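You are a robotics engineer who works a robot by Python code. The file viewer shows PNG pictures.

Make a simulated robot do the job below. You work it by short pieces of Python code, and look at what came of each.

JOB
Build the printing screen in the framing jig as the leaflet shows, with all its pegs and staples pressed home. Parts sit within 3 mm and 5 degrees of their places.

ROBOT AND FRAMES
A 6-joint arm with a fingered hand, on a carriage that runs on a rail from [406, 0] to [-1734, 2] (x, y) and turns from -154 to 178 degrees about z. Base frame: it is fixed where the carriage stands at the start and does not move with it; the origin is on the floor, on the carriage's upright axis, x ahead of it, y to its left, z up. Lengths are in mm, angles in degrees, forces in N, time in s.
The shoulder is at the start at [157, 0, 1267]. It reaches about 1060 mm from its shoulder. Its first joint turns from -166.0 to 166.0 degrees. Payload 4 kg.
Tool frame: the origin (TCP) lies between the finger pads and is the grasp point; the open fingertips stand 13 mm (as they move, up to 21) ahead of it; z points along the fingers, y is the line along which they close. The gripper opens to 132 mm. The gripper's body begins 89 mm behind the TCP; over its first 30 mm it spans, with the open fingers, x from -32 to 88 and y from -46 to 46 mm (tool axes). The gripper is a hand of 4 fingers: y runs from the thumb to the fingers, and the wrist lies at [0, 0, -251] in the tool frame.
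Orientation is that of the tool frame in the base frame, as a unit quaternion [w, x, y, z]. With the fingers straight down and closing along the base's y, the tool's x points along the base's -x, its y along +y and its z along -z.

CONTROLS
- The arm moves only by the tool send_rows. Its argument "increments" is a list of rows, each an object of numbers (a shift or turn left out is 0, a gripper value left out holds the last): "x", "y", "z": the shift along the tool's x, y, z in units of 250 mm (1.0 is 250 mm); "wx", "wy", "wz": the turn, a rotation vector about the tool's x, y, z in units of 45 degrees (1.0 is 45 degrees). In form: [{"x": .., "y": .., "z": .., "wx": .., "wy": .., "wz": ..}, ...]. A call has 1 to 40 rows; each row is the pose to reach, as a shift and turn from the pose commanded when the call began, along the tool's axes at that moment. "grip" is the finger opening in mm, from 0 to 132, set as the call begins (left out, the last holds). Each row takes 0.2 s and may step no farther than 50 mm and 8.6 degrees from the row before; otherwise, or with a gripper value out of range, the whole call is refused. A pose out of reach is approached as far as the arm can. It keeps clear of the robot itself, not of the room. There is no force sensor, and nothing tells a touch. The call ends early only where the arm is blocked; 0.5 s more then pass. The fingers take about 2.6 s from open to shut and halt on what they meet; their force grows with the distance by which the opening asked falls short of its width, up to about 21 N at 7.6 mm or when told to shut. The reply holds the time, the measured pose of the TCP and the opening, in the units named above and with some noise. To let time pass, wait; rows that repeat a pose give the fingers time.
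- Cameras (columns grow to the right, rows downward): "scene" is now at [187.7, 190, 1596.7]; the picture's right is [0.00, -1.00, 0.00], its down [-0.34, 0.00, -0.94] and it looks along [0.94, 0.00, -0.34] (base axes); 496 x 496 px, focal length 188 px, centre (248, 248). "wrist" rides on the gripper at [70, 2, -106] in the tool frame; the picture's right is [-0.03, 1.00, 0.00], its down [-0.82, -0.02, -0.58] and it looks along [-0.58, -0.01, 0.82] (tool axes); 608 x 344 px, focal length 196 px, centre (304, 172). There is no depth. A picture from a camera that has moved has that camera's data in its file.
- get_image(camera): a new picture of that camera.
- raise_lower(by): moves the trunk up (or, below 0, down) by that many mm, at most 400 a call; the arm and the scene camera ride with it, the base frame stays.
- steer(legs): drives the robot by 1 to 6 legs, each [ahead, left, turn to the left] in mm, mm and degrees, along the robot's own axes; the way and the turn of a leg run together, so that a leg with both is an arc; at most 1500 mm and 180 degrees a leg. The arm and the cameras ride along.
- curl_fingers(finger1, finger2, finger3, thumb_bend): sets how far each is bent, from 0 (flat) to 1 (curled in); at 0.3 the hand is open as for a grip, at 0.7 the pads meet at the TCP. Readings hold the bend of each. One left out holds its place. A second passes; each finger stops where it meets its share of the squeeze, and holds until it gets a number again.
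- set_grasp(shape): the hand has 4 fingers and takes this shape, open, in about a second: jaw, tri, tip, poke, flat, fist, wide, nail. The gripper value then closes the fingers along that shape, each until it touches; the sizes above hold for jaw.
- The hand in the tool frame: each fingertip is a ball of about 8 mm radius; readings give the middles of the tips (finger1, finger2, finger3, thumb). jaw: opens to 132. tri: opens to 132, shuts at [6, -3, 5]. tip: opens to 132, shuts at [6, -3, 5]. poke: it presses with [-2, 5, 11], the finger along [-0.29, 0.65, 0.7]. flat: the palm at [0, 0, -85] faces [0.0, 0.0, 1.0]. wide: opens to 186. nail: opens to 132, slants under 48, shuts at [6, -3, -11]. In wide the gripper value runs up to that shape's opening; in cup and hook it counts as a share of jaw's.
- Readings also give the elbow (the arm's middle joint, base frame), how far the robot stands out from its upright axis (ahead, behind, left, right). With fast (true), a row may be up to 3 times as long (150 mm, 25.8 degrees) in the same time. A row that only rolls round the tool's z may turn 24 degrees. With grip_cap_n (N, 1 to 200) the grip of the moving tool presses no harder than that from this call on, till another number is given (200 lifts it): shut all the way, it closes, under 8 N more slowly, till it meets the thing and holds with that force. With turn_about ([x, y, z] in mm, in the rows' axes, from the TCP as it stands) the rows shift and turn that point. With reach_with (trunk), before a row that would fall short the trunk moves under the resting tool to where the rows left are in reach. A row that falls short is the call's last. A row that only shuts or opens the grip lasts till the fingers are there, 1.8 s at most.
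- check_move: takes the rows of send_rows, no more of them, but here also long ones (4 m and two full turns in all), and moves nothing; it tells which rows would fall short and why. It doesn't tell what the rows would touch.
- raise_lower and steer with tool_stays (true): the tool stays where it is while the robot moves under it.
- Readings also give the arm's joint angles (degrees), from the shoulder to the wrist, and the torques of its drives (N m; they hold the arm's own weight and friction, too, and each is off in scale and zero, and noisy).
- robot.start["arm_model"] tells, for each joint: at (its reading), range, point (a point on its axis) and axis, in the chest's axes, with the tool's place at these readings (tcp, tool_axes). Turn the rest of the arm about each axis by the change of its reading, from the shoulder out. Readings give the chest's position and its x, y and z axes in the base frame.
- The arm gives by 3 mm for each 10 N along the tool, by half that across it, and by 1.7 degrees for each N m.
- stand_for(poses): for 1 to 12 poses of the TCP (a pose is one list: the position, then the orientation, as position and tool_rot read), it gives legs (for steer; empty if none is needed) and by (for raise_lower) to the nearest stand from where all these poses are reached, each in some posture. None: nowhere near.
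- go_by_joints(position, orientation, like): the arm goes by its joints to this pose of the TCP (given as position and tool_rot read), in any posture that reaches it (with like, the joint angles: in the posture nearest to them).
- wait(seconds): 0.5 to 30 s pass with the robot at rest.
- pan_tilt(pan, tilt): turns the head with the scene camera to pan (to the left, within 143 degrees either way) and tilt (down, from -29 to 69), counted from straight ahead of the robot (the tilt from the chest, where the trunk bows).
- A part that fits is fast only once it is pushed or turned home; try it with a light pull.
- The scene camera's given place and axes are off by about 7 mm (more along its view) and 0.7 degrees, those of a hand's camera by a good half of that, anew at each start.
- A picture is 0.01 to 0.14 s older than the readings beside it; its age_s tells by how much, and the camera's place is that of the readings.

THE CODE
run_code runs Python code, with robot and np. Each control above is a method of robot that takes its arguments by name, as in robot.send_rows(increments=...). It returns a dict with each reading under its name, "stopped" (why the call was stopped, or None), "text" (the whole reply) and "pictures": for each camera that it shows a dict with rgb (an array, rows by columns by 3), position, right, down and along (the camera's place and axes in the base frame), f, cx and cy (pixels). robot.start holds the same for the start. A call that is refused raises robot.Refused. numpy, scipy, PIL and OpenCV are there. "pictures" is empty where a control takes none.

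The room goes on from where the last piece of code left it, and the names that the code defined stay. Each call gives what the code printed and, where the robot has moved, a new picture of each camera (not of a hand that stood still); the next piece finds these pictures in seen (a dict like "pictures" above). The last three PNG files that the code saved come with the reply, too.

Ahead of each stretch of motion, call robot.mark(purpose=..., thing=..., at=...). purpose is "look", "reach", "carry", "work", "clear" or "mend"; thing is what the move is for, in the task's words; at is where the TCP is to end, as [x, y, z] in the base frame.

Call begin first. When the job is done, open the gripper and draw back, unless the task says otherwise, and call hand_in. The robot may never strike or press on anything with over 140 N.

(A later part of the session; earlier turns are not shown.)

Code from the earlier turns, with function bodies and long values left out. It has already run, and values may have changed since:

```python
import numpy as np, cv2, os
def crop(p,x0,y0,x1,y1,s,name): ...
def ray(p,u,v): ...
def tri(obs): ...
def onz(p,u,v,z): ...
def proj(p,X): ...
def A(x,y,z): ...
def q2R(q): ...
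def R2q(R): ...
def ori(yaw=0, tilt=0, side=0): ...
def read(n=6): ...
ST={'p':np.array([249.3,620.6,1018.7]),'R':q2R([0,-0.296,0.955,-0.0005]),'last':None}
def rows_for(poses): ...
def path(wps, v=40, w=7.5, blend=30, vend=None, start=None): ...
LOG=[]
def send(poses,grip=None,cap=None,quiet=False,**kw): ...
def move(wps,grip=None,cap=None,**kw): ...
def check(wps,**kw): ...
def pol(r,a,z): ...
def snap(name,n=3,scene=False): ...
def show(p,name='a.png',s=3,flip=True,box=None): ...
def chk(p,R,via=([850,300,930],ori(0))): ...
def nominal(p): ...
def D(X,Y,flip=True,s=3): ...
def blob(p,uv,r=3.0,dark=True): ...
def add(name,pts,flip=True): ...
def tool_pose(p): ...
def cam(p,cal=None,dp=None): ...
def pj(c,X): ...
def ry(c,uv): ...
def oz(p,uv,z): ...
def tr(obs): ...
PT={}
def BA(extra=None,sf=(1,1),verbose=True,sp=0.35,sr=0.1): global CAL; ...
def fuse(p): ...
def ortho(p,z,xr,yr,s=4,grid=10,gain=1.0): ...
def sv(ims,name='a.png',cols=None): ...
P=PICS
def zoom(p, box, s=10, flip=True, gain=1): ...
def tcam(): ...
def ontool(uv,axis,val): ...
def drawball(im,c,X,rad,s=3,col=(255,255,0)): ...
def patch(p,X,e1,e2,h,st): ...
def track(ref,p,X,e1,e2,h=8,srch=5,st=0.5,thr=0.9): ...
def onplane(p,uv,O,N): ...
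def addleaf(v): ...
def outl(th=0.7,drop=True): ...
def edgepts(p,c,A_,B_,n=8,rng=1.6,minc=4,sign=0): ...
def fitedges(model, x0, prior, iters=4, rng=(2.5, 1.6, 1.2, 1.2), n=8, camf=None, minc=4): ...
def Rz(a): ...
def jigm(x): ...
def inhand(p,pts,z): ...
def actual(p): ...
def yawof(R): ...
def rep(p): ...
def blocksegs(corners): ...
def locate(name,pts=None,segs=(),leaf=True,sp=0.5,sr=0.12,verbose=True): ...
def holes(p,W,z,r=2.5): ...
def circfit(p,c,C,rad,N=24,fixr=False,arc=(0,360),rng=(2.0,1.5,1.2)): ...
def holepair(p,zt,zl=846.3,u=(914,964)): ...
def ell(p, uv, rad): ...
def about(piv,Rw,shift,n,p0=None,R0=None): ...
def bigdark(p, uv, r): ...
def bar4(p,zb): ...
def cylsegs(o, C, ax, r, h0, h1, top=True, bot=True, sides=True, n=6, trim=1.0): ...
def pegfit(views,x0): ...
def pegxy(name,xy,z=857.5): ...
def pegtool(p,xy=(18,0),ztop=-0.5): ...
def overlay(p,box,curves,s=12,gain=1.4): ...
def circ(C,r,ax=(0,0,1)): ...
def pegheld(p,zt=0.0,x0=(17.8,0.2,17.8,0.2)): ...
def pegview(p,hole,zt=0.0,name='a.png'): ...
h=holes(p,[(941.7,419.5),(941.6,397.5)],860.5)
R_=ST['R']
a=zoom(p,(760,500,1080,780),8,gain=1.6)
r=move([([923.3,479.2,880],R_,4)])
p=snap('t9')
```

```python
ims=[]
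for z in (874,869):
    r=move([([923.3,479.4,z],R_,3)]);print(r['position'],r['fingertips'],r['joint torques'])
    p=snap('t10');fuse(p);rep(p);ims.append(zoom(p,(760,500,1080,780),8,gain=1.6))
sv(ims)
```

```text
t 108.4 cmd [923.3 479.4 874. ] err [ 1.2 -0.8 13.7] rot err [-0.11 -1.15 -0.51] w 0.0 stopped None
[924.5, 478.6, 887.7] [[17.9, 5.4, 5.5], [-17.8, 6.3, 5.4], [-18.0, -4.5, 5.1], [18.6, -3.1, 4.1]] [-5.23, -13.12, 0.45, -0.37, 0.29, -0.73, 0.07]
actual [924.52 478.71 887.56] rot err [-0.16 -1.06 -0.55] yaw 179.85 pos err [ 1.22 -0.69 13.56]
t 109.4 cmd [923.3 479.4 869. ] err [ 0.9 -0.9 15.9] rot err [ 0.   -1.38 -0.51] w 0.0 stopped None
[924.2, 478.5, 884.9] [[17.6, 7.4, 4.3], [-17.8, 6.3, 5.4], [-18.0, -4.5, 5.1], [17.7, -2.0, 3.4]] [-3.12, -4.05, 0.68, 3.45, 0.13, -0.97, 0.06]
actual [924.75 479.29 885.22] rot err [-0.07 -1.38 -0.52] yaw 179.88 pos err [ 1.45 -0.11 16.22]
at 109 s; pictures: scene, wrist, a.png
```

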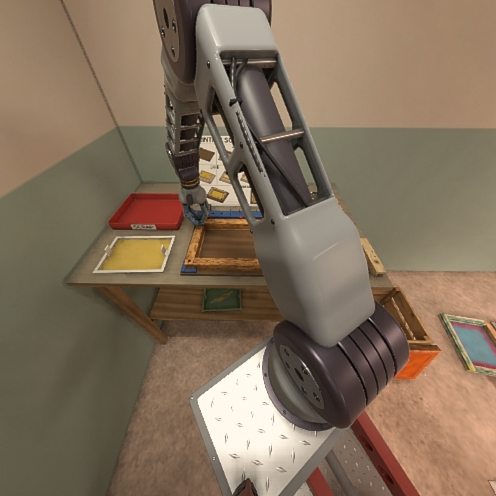

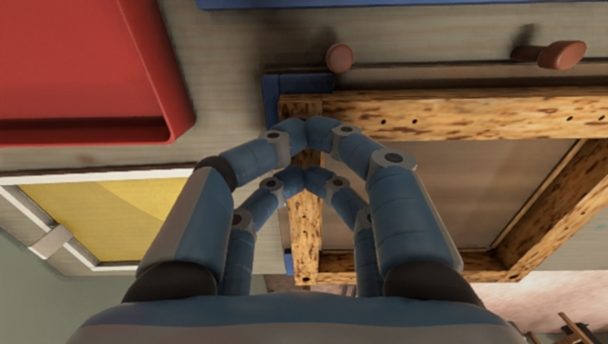

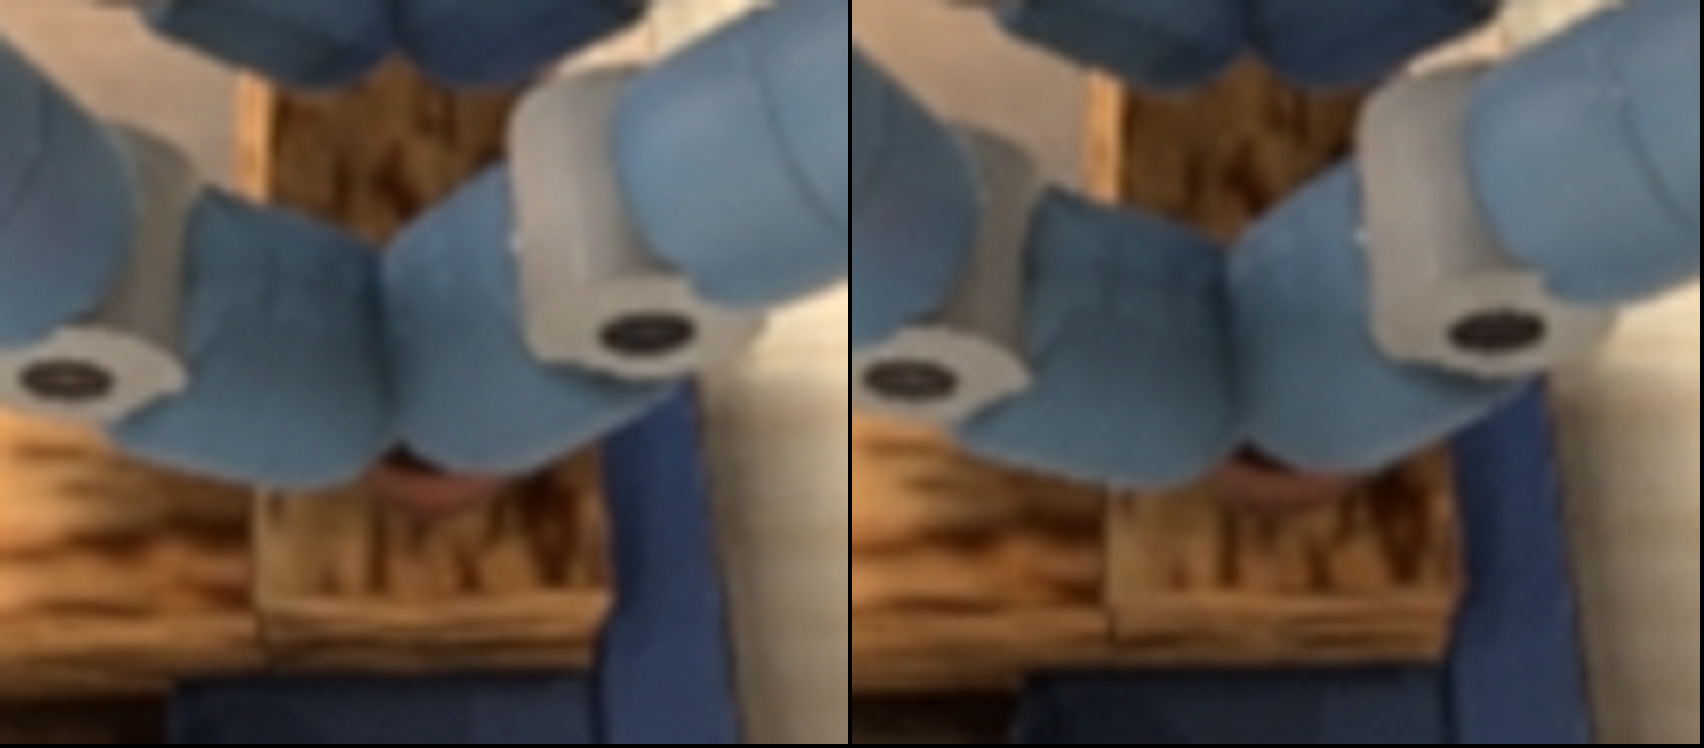

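```python
robot.mark(purpose="reach",thing="peg 2",at=[1000,455,858])
move([([923.3,479.4,888],R_,10),([926,478,905],ori(-176),20),([965,462,915],ori(-90))],grip=None)
p=snap('u0');fuse(p);rep(p);show(p,'a.png',s=2)
r=move([([999.7,454.8,900],ori(-5)),([999.7,454.8,884],ori(0),10)],grip=26)
p=snap('u1');fuse(p);rep(p);show(p,'b.png')
```

```text
t 113.0 cmd [965. 462. 915.] err [-0.1 -2.2 -0.4] rot err [ 0.08  0.08 -0.16] w 0.0 stopped None
actual [965.33 460.42 915.2 ] rot err [-0.01 -0.   -0.12] yaw -90.12 pos err [ 0.33 -1.58  0.2 ]
t 116.4 cmd [999.7 454.8 884. ] err [-1.2 -1.   0.5] rot err [-0.11  0.11  0.  ] w 24.0 stopped None
actual [999.6  453.96 884.74] rot err [-0.04  0.11 -0.1 ] yaw -0.1 pos err [-0.1  -0.84  0.74]
at 116 s; pictures: scene, wrist, a.png, b.png
```

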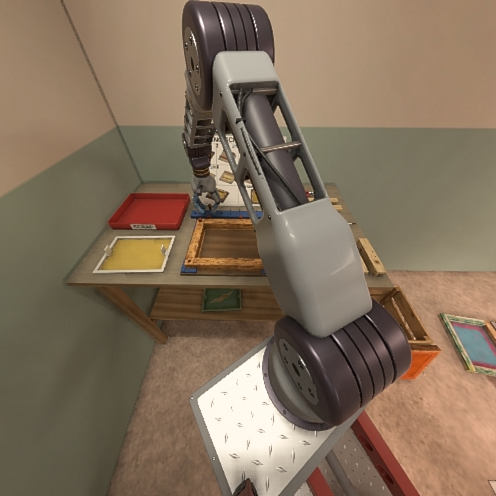

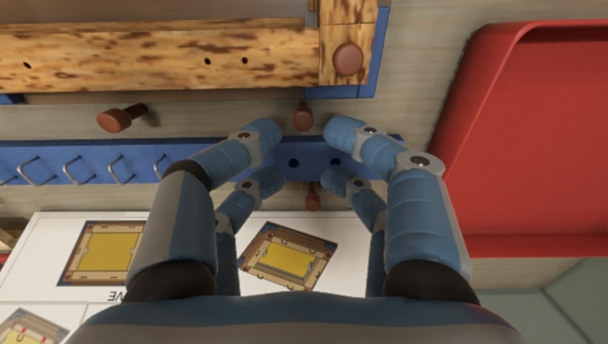

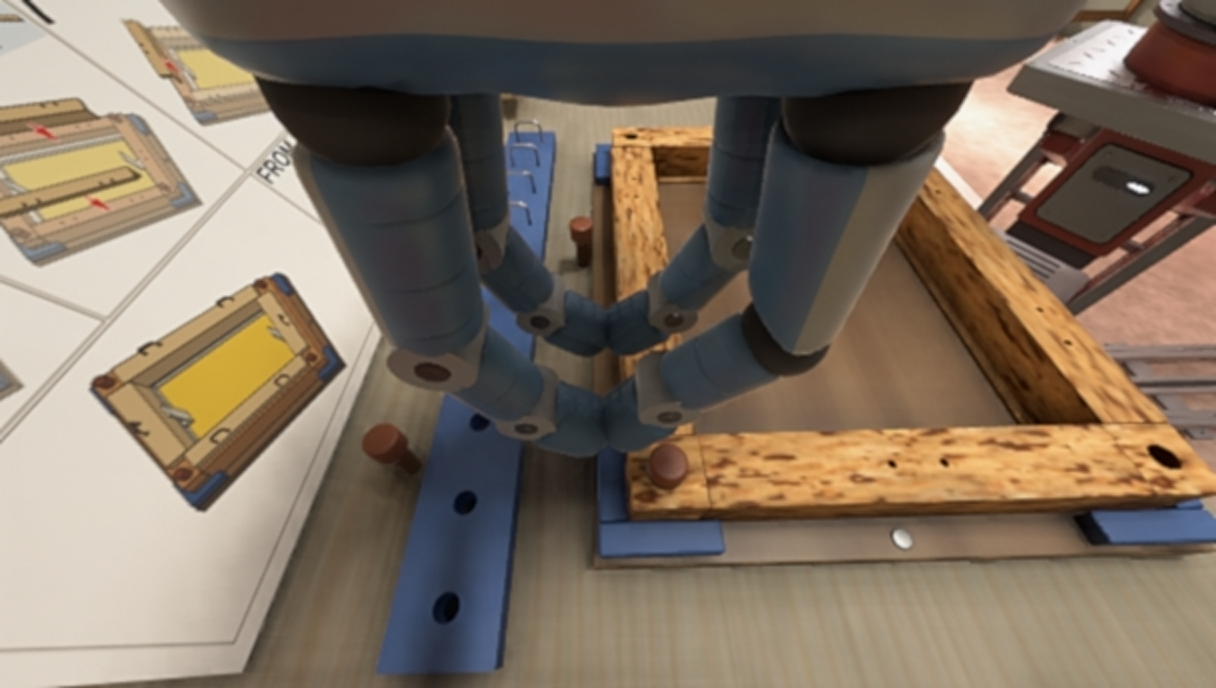

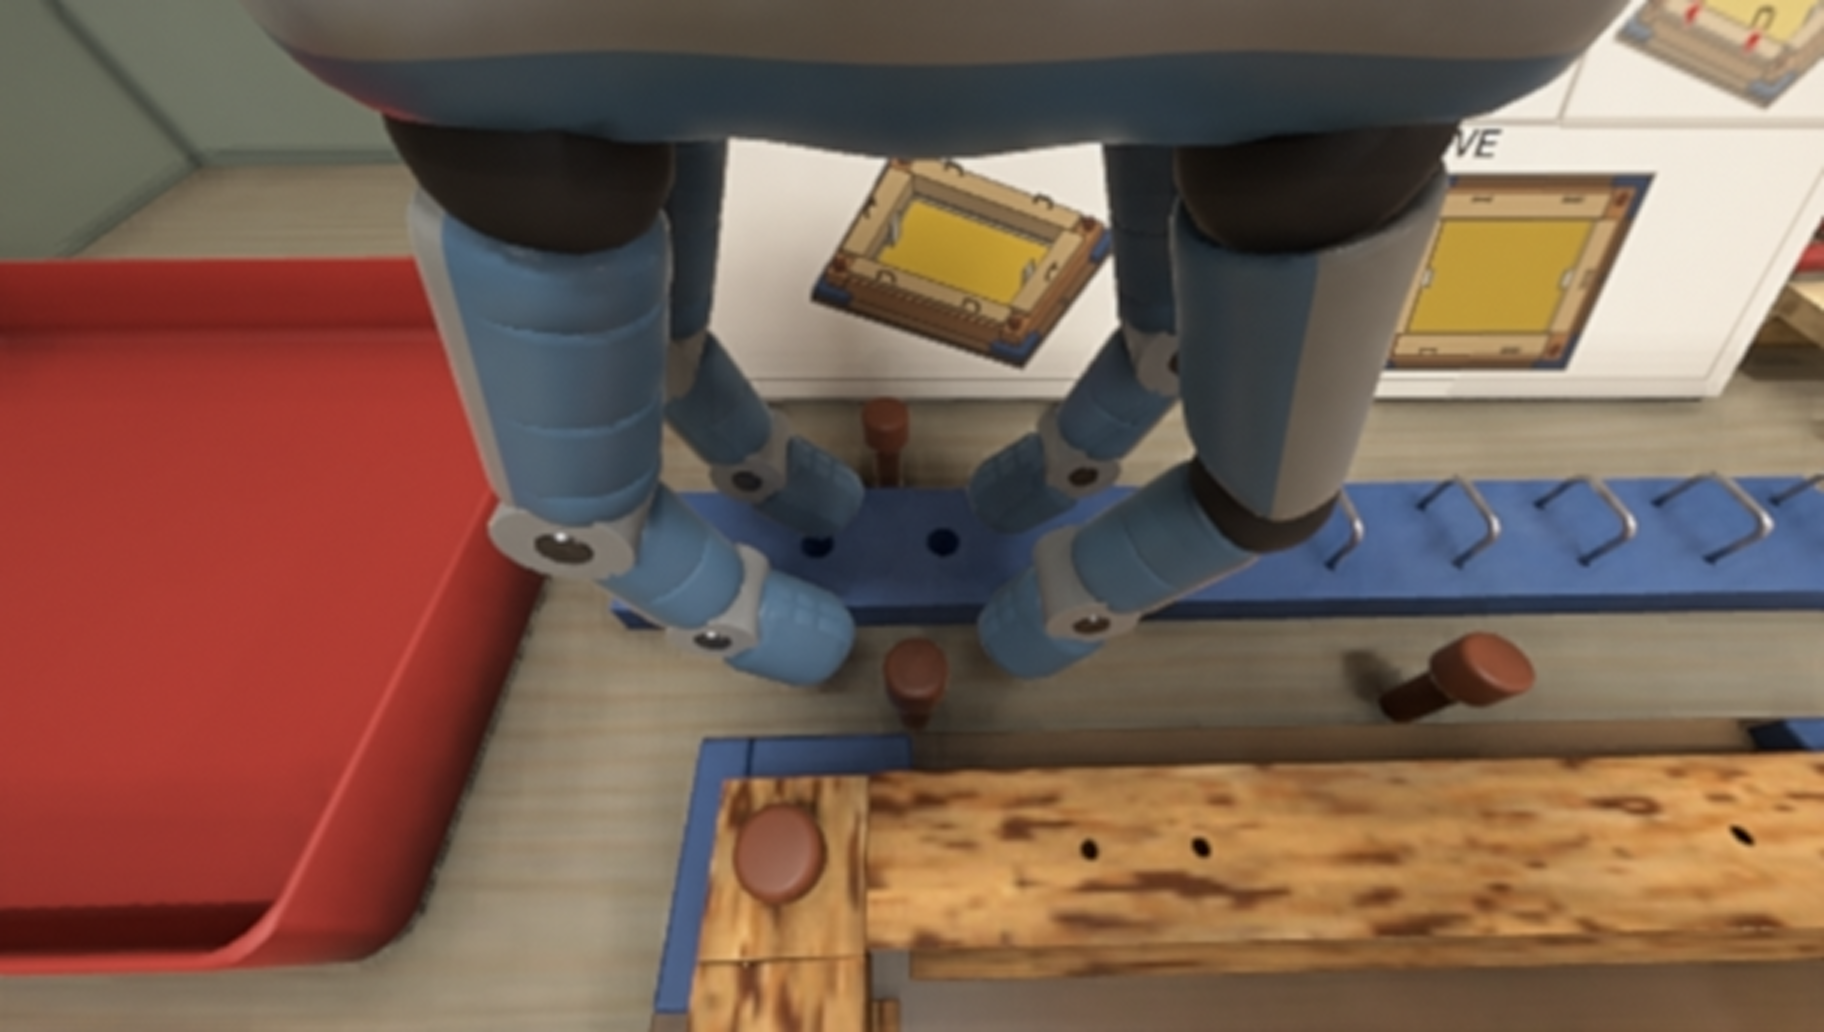

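```python
def known(v,W,z=860.5): 
    h=holes(P[v],W,z);return h
print(holes(P['u1'],[(941.5,419.3),(941.5,397.2),(941.3,289)],860.5).round(2))
rk=lambda v,ks:[(PT[k],blob(P[v],pj(cam(P[v]),PT[k]),4.5*196/((PT[k]-cam(P[v])[0])@cam(P[v])[1][:,2])+1.2)) for k in ks]
locate('u0',pts=rk('u0',['h1','h2']),segs=blocksegs([(1,1,'d'),(-1,1,'d')]))
locate('u1',pts=rk('u1',['h3']),segs=blocksegs([(1,1,'cd')]))
print(holes(P['u1'],[(941.5,419.3),(941.5,397.2),(941.3,289)],860.5).round(2))
print(pegfit(['u0','u1'],[941.3,478.5,872,7.6,10.8]))
print(pegxy('u1',(981.7,454.8)),pegxy('u1',(980.3,314.3)),pegxy('u1',(1066.8,462.4)),pegxy('u0',(1066.8,462.4)))
```

```text
[[942.36 420.88 860.5 ]
 [942.33 398.7  860.5 ]
 [942.25 289.64 860.5 ]]
u0 n 8 12 dp [-0.27  0.62  0.19  0.01 -0.06 -0.18] rms 3.83
actual [965.06 461.04 915.39] rot err [ 0.01 -0.06 -0.3 ] yaw -90.3 pos err [ 0.06 -0.96  0.39]
u1 n 6 12 dp [-0.25 -0.01  0.26  0.16  0.02  0.26] rms 0.97
actual [999.35 453.95 885.  ] rot err [0.11 0.12 0.16] yaw 0.16 pos err [-0.35 -0.85  1.  ]
[[942.27 420.63 860.5 ]
 [942.34 398.45 860.5 ]
 [942.71 289.66 860.5 ]]
(array([942.29, 480.39, 870.32,   8.05,   9.24]), np.float64(0.16))
(array([981.51, 454.42,   7.57]), np.float64(0.13)) (array([980.72, 313.97,   7.69]), np.float64(0.03)) (array([1067.05,  462.46,    7.49]), np.float64(0.05)) (array([1067.04,  462.24,    7.54]), np.float64(0.04))
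at 116 s; pictures: none, as the robot has not moved
```

```python
r=move([([999.8,455.2,857.2],None,8)])
p=snap('u2');fuse(p);rep(p);x,e=pegtool(p,ztop=actual(p)[0][2]-857.5);print(x,e)
assert abs(x[0]-18)<1.6 and abs(x[1])<2
r=send([(ST['p'],ST['R'])],grip=0,cap=14);print(r['fingertips'])
robot.mark(purpose="carry",thing="peg 2",at=[749,210,874])
r=move([([999.8,455.2,878],None,10),([995,450,912],None,25),([755,216,915],None),([749.3,210,903],None,8)]);print(r['fingertips'])
p=snap('u3');fuse(p);rep(p)
h=holes(p,[(731,269.2),(731,291.3)],860.5);print(h.round(2))
pegview(p,(h[0,0],h[0,1]-59.2));show(p,'b.png',s=2)
```

```text
t 117.7 cmd [999.8 455.2 857.2] err [-1.2 -1.2 -1.3] rot err [-0.11  0.11 -0.11] w 24.0 stopped None
actual [998.63 454.25 856.39] rot err [ 0.02  0.15 -0.17] yaw -0.17 pos err [-1.17 -0.95 -0.81]
[18.05  0.24  7.74] 0.14
t 118.8 cmd [999.8 455.2 857.2] err [-1.2 -1.2 -1. ] rot err [-0.11  0.11 -0.11] w 4.1 stopped None
[[17.9, 16.0, 6.0], [-17.7, 7.2, 6.6], [-18.0, -7.1, 5.7], [18.3, -13.5, 6.3]]
t 122.4 cmd [749.3 210.  903. ] err [-0.1 -0.9 -0.9] rot err [ 0.    0.11 -0.11] w 5.5 stopped None
[[17.4, 14.5, 4.5], [-18.0, 4.7, 4.0], [-17.6, -6.3, 3.9], [18.5, -10.5, 5.1]]
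actual [749.1  209.5  902.69] rot err [ 0.04  0.11 -0.12] yaw -0.12 pos err [-0.2  -0.5  -0.31]
[[730.92 268.4  860.5 ]
 [731.02 290.5  860.5 ]]
head [17.09  2.19  5.4 ] tip [ 1.786e+01 -1.000e-02  3.720e+01] tip world [731.17 209.55 865.52]
at 122 s; pictures: scene, wrist, a.png, b.png
```

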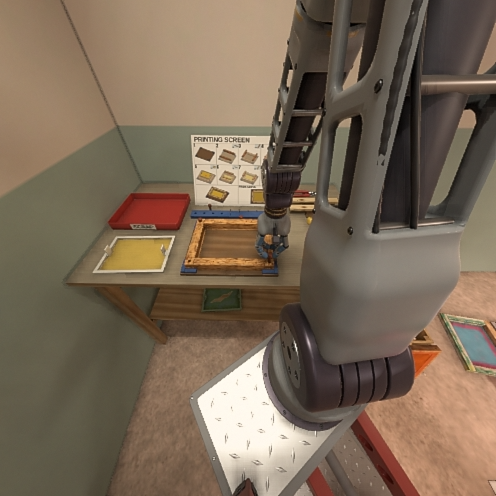

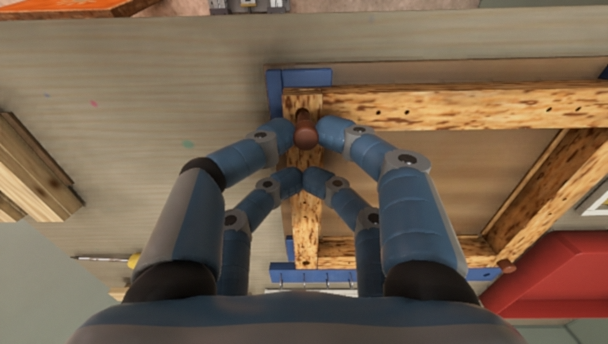

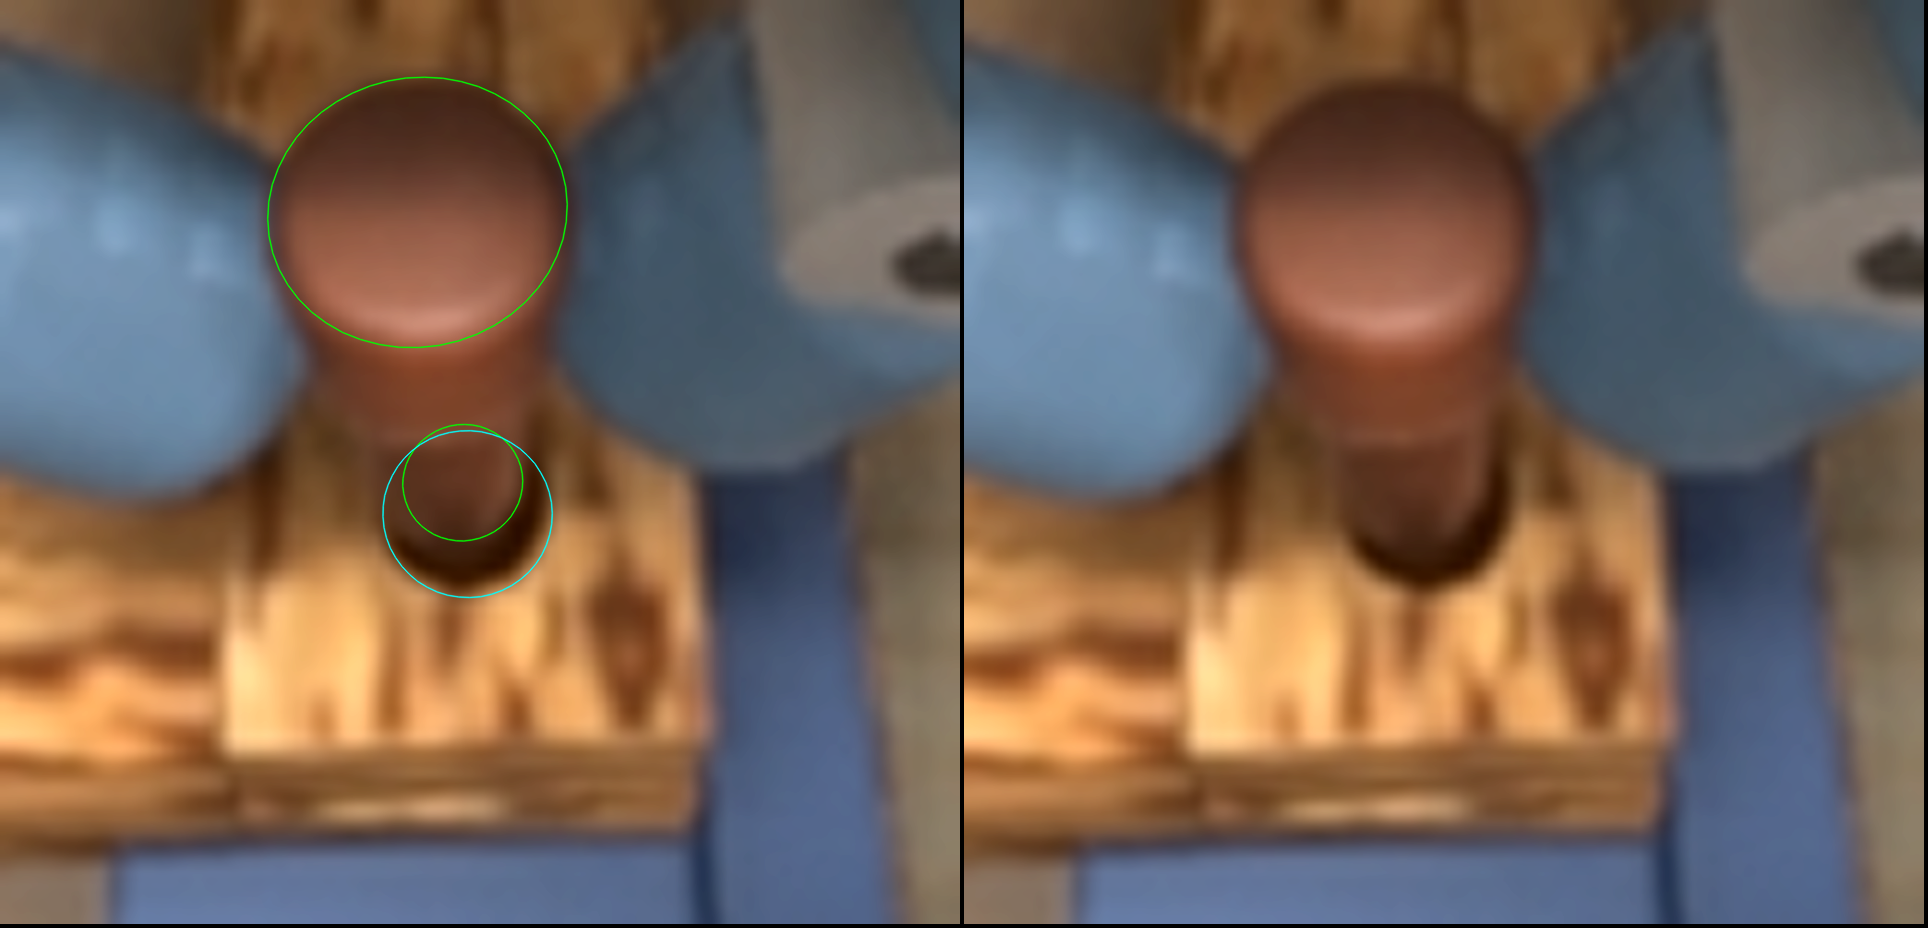

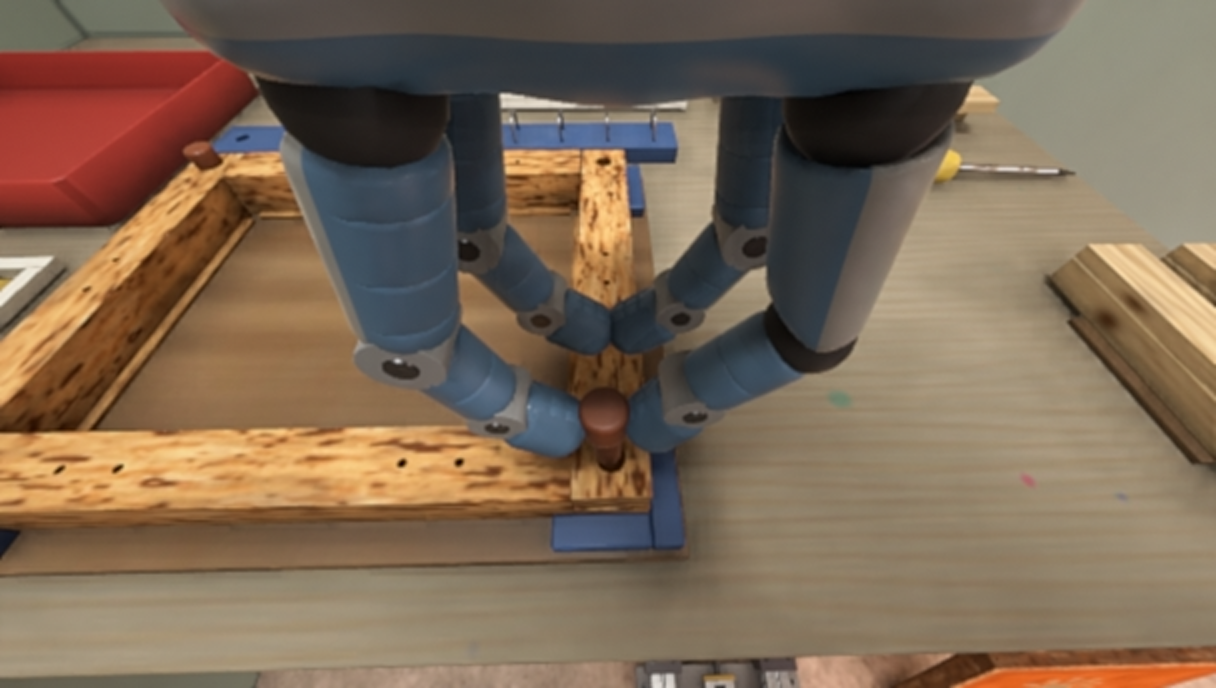

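```python
robot.mark(purpose="work",thing="peg 2",at=[749,208,878])
r=move([([749.4,209.5,899],None,3),([749.4,209.4,894],None,4),([749.0,208.4,884],None,4),([748.9,208.2,876],None,4)]);print(r['joint torques'],r['fingertips'])
p=snap('u4');fuse(p);rep(p)
h=holes(p,[(731,269.2),(731,291.3)],860.5);print(h.round(2))
pegview(p,(h[0,0],h[0,1]-59.2));sv(zoom(P['u3'],(230,180,400,300),20,gain=1.3),'b.png')
```

```text
t 124.5 cmd [748.9 208.2 876. ] err [-0.8  0.1  2.6] rot err [-0.11  0.11 -0.11] w 5.6 stopped None
[-1.24, -15.55, 0.18, -3.84, -0.12, -0.1, 0.12] [[17.4, 14.5, 4.5], [-18.0, 4.7, 4.0], [-17.6, -6.3, 3.9], [18.5, -10.5, 5.1]]
actual [748.19 208.3  879.14] rot err [ 0.01  0.06 -0.08] yaw -0.08 pos err [-0.71  0.1   3.14]
[[730.43 269.11 860.5 ]
 [730.48 291.32 860.5 ]]
head [15.86  2.2   5.4 ] tip [18.45 -0.63 37.2 ] tip world [729.7  207.71 841.96]
at 124 s; pictures: scene, wrist, a.png, b.png
```

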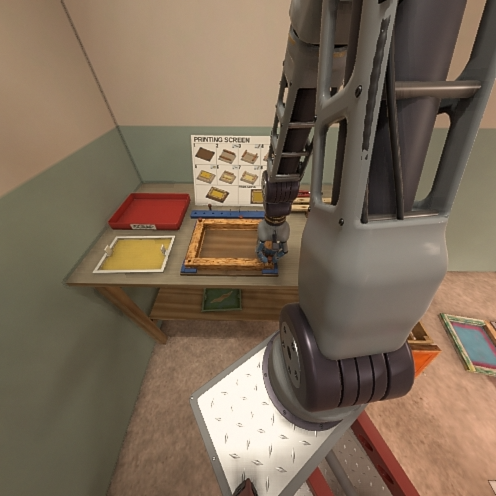

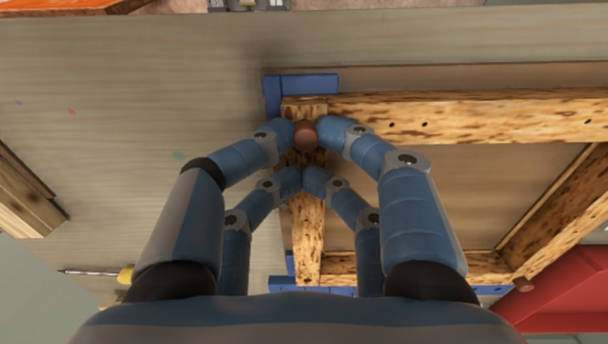

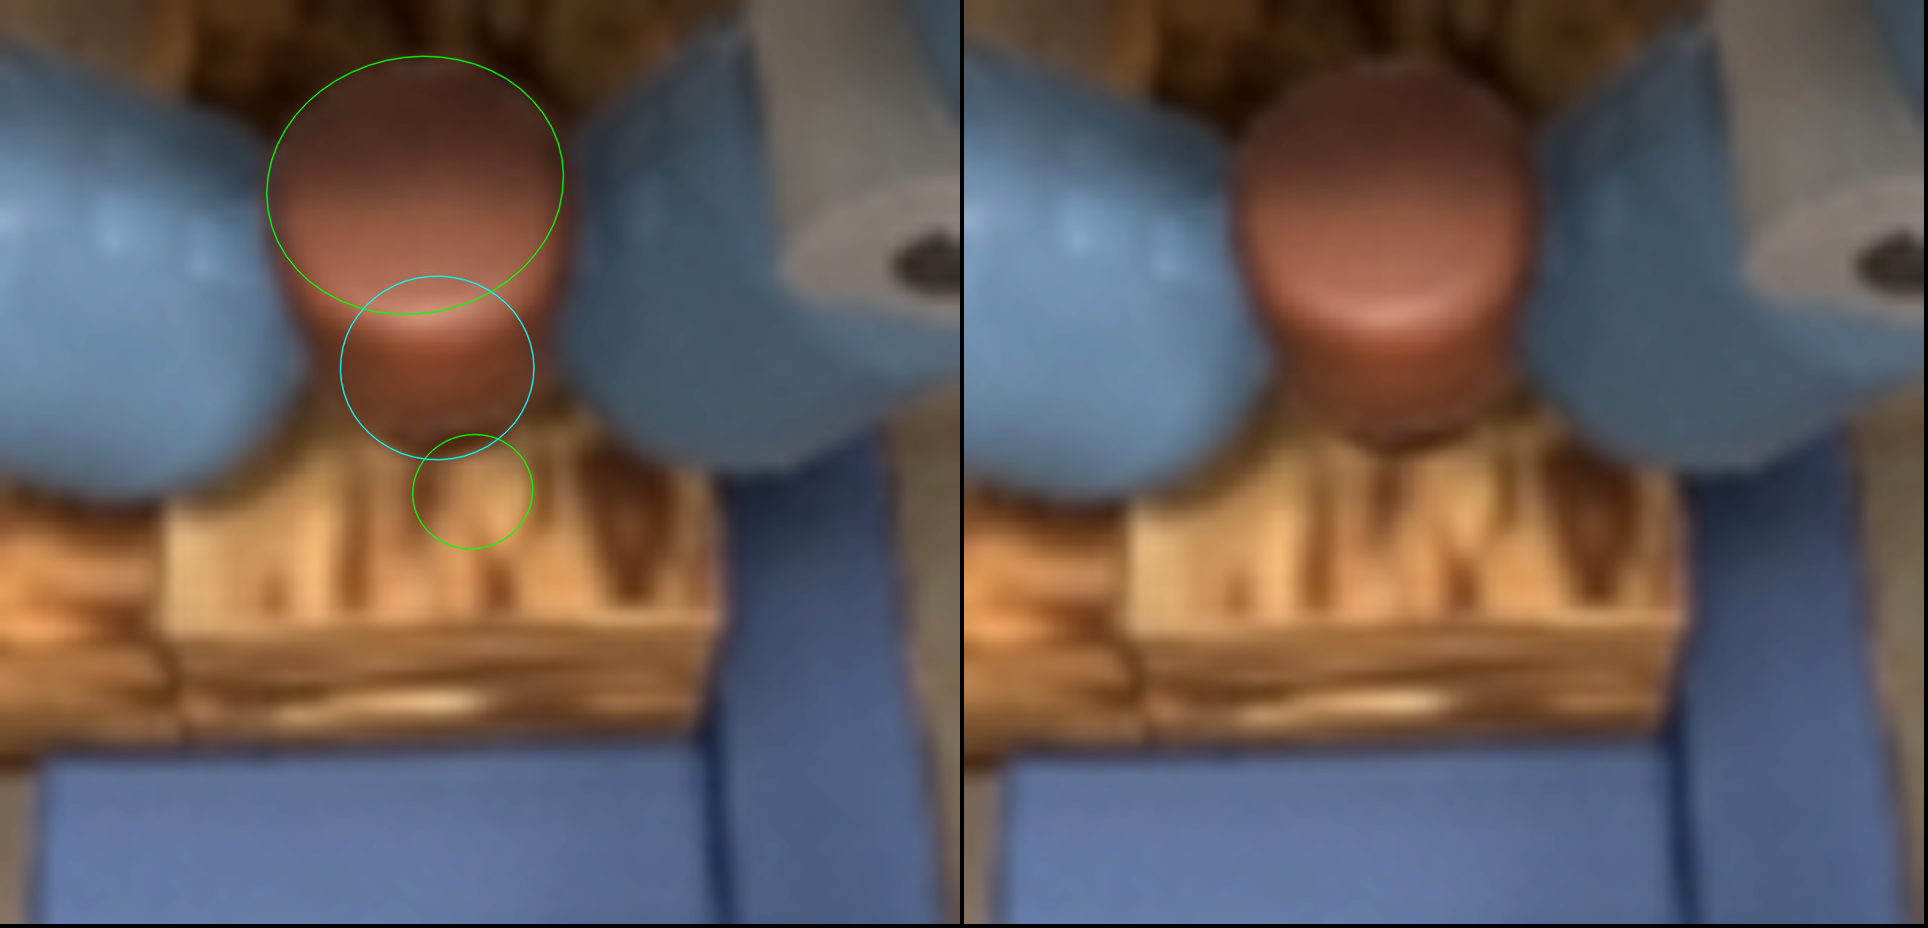

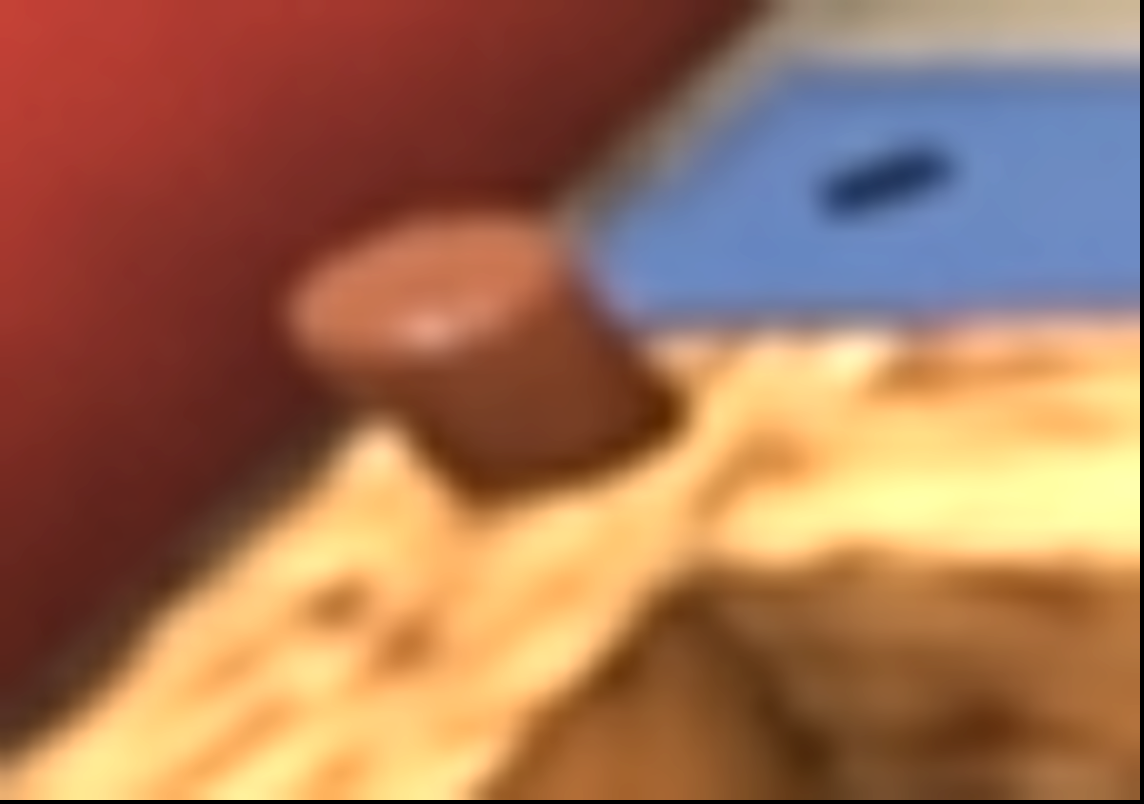

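```python
R_=ST['R']
send([(np.array([748.9,208.2,878]),R_),(np.array([748.9,208.2,879]),R_)],grip=24)
move([([749.2,209.5,902],R_,10)])
p=snap('u5');fuse(p);rep(p);a=zoom(p,(760,500,1080,780),8,gain=1.3)
for z in (880,883): print(z,pegxy('u5',(731,209.5),z))
r=send([(ST['p'],R_)],grip=0,cap=200);print(r['fingertips'])
r=move([([749.3,209.7,884],R_,4)]);print(r['position'],r['joint torques'])
p=snap('u6');fuse(p);b=zoom(p,(760,500,1080,780),8,gain=1.3)
sv([a,b])
```

```text
t 125.3 cmd [748.9 208.2 879. ] err [ 0.5 -1.  -0.1] rot err [-0.11  0.   -0.11] w 10.1 stopped None
t 126.7 cmd [749.2 209.5 902. ] err [ 0.  -0.1 -0.2] rot err [-0.23 -0.11 -0.11] w 24.8 stopped None
actual [749.35 208.71 902.42] rot err [-0.1  -0.2  -0.15] yaw -0.15 pos err [ 0.15 -0.79  0.42]
880 (array([731.5 , 209.07,   7.78]), np.float64(0.38))
883 (array([730.32, 209.11,   7.61]), np.float64(0.42))
t 128.2 cmd [749.2 209.5 902. ] err [-0.1 -0.1 -0.4] rot err [-0.23 -0.11 -0.11] w 0.0 stopped None
[[18.6, 5.2, 6.1], [-18.7, 4.9, 5.3], [-18.2, -6.2, 5.0], [19.4, -6.7, 5.5]]
t 129.9 cmd [749.3 209.7 884. ] err [0.1 0.3 1.8] rot err [-0.11  0.   -0.11] w 0.0 stopped None
[749.4, 210.0, 885.8] [-2.38, -13.77, 0.75, -2.32, -0.23, 0.08, 0.22]
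at 130 s; pictures: scene, wrist, a.png
```

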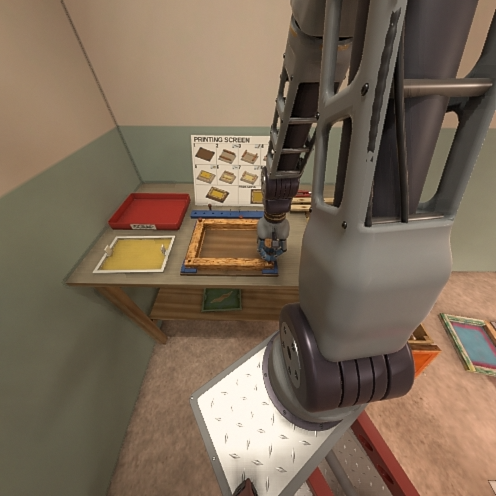

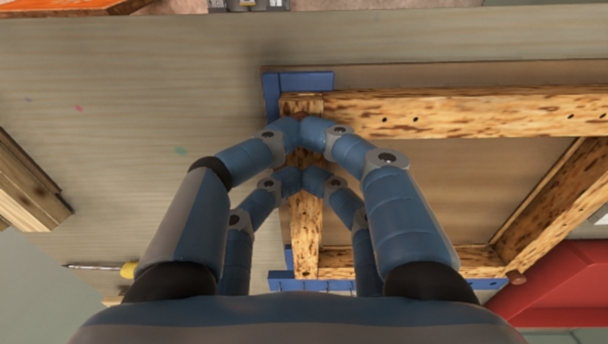

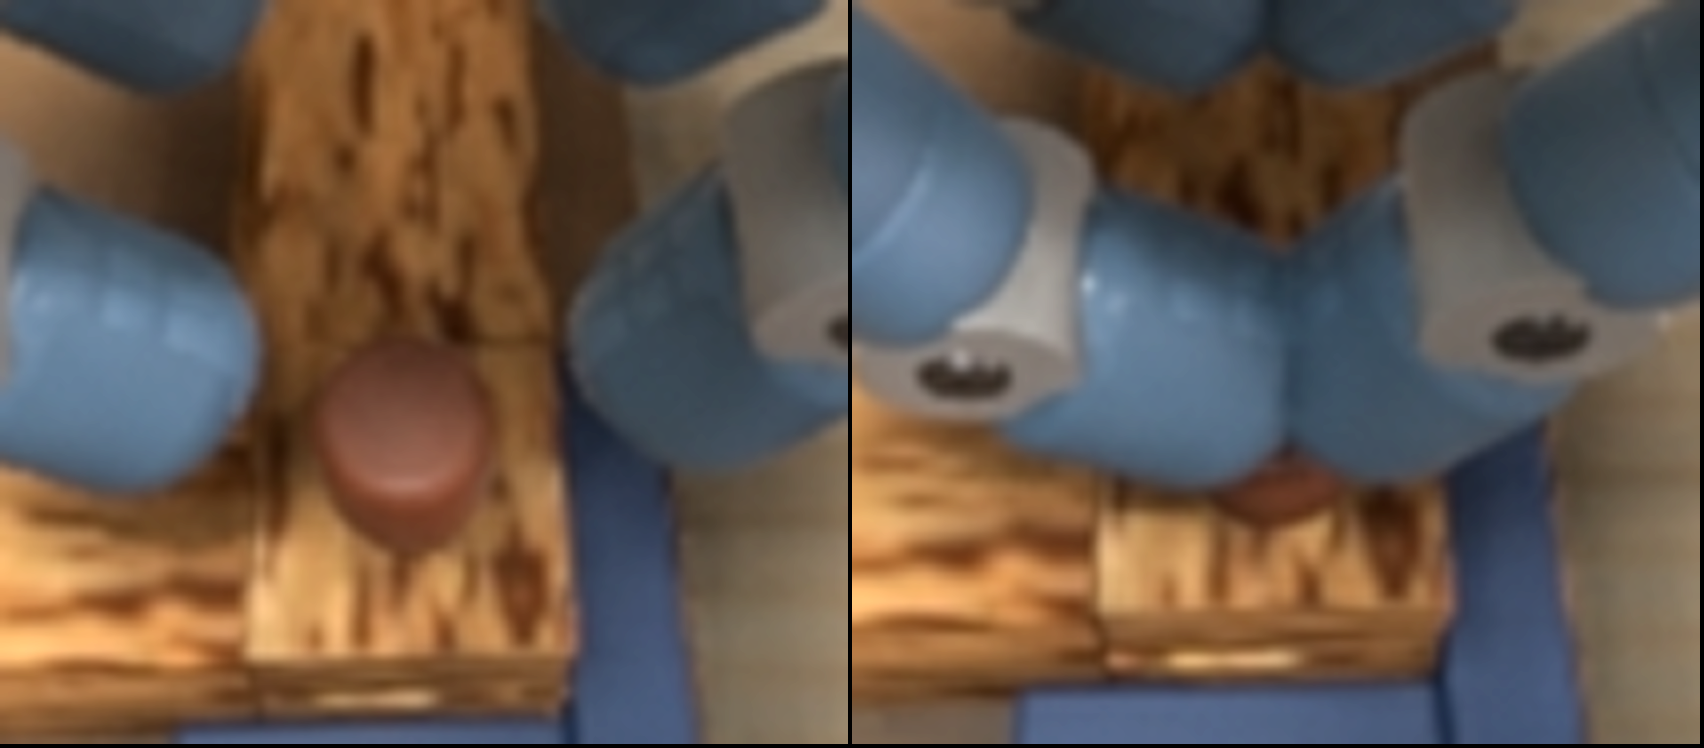

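```python
r=move([([749.3,209.7,874],R_,4)]);print(r['position'],r['joint torques'])
def pinch_pose(c,R): return np.array(c,float)-R.apply([18,0,5])
R4=ori(0,30)
robot.mark(purpose="reach",thing="peg 3",at=list(pinch_pose([980.5,314,852.5],R4).round()))
W=[([749.3,209.7,888],R_,10),([760,214,908],R_,20),(pinch_pose([972,311,905],R4),R4),(pinch_pose([980.5,314,880],R4),R4,10)]
t=robot.check_move(increments=rows_for(path(W)))['text'];print(t);assert 'every row' in t
move(W[:1]);r=move(W[1:],grip=26);print(r['joint angles'])
p=snap('v1');fuse(p);rep(p);show(p,'a.png');print(pegxy('v1',(980.5,314)))
```

```text
t 131.0 cmd [749.3 209.7 874. ] err [-0.7 -0.4 11. ] rot err [-0.11  0.57 -0.23] w 0.0 stopped None
[748.6, 209.3, 885.0] [-1.78, -2.41, 0.57, 2.27, -0.2, -0.55, 0.26]
every row is in reach
fingertips at the last pose, as now bent (base frame): [[979.0, 317.0, 882.0], [1011.0, 317.0, 898.0], [1011.0, 308.0, 898.0], [978.0, 307.0, 880.0]]
t 132.1 cmd [749.3 209.7 888. ] err [-1.6  0.6  0.4] rot err [-0.11 -0.11 -0.11] w 0.0 stopped None
t 134.8 cmd [993.6 314.  893.3] err [ 0.3  0.4 -1.1] rot err [-0.03 -0.02  0.11] w 26.6 stopped None
[15.9, 32.1, 0.0, 118.5, -85.1, 9.3, 11.1]
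actual [993.7  314.49 892.4 ] rot err [-0.08 -0.01  0.21] yaw 0.26 pos err [ 0.11  0.49 -0.93]
(array([981.47, 315.03,   7.23]), np.float64(0.25))
at 135 s; pictures: scene, wrist, a.png
```

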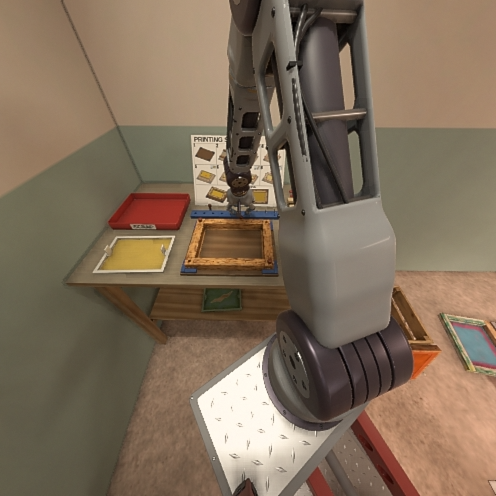

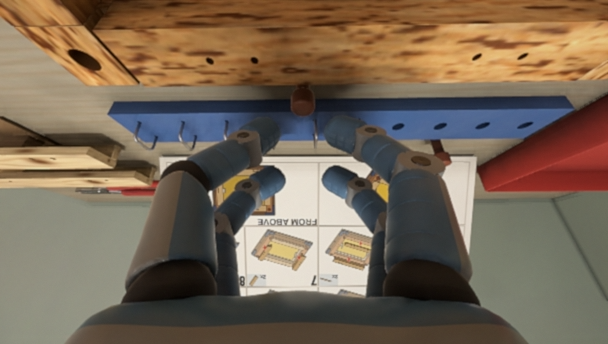

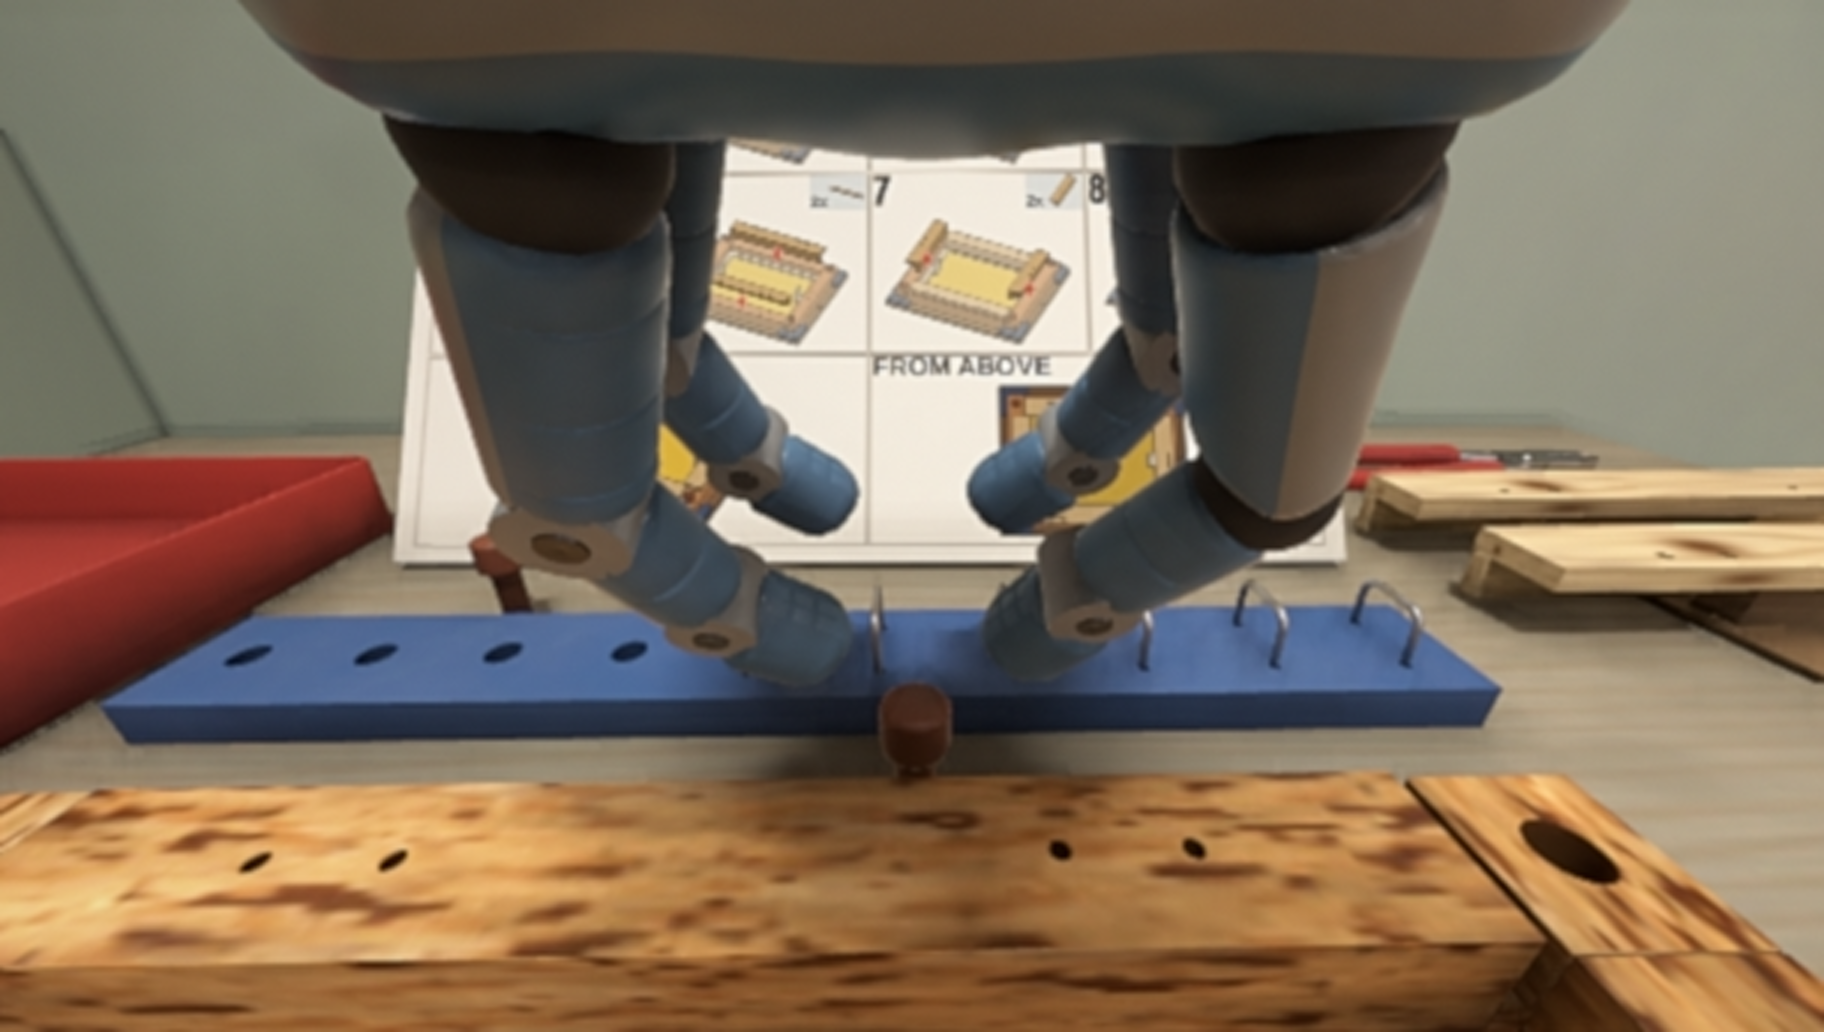

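```python
locate('v1',pts=rk('v1',['h1','h2','h3','h4']))
h=holes(p,[(942,420.6),(942,398.5),(942,290),(942,268)],860.5);print(h.round(2))
print(circfit(p,cam(p),[941.8,209,860.5],5.5))
print(pegxy('v1',(980.5,314)))
print(oz(p,D(1393,772),860.5),oz(p,D(1409,776),860.5),oz(p,D(1530,940),860.5))
# staple crowns
print(tr([(p,D(1392,590)),(P['rack1'],D(1075,672)),(P['g1'],D(821,243))]))
sv([ortho(p,860.5,(915,965),(185,300),10,grid=5)],'a.png')
```

```text
v1 n 10 0 dp [-0.07 -0.31 -0.48 -0.11 -0.03  0.05] rms 0.98
actual [993.63 314.19 891.91] rot err [-0.2  -0.04  0.26] yaw 0.37 pos err [ 0.04  0.19 -1.42]
[[943.31 422.23 860.5 ]
 [943.31 400.1  860.5 ]
 [943.49 291.44 860.5 ]
 [943.38 269.38 860.5 ]]
(array([942.15, 208.54,   5.62]), 24, 0.12)
(array([980.91, 314.64,   7.18]), np.float64(0.27))
[958.26590447 225.14409067 860.5       ] [957.3061354  222.86368815 860.5       ] [928.73851566 227.90890687 860.5       ]
(array([1033.24094872,  165.27455275,  852.27083781]), [1.18, 0.57, 0.3])
at 135 s; pictures: a.png
```

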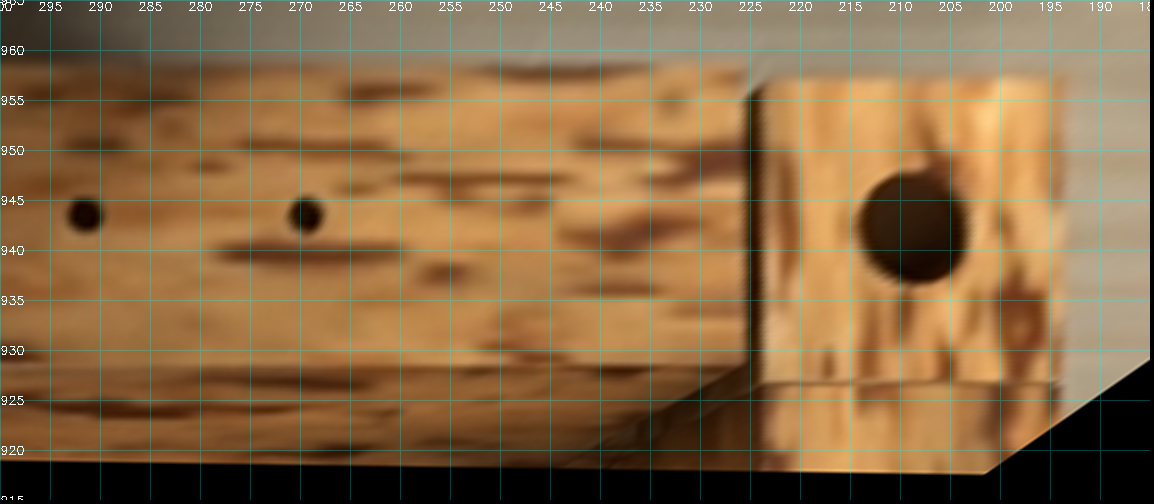

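```python
r=move([(pinch_pose([980.7,314.3,853.3],R4),R4,8)])
p=snap('v2');fuse(p);rep(p);x,e=pegxy('v2',(980.7,314.4));t,R=actual(p);print(x,e,'head centre in tool',R.inv().apply(np.array([x[0],x[1],852.3])-t).round(2),r['fingertips'])
sv(zoom(p,(680,480,1160,800),8,gain=1.5))
```

```text
t 136.0 cmd [993.8 314.3 866.6] err [-0.7  0.9  0.7] rot err [-0.17 -0.02  0.19] w 26.6 stopped None
actual [993.26 314.77 866.75] rot err [-0.12 -0.02  0.25] yaw 0.32 pos err [-0.53  0.47  0.12]
[980.56 315.27   7.32] 0.14 head centre in tool [18.22  0.58  6.16] [[18.3, 21.2, 5.1], [-17.8, 21.1, 5.6], [-17.9, -21.6, 4.7], [18.8, -21.4, 4.4]]
at 136 s; pictures: scene, wrist, a.png
```

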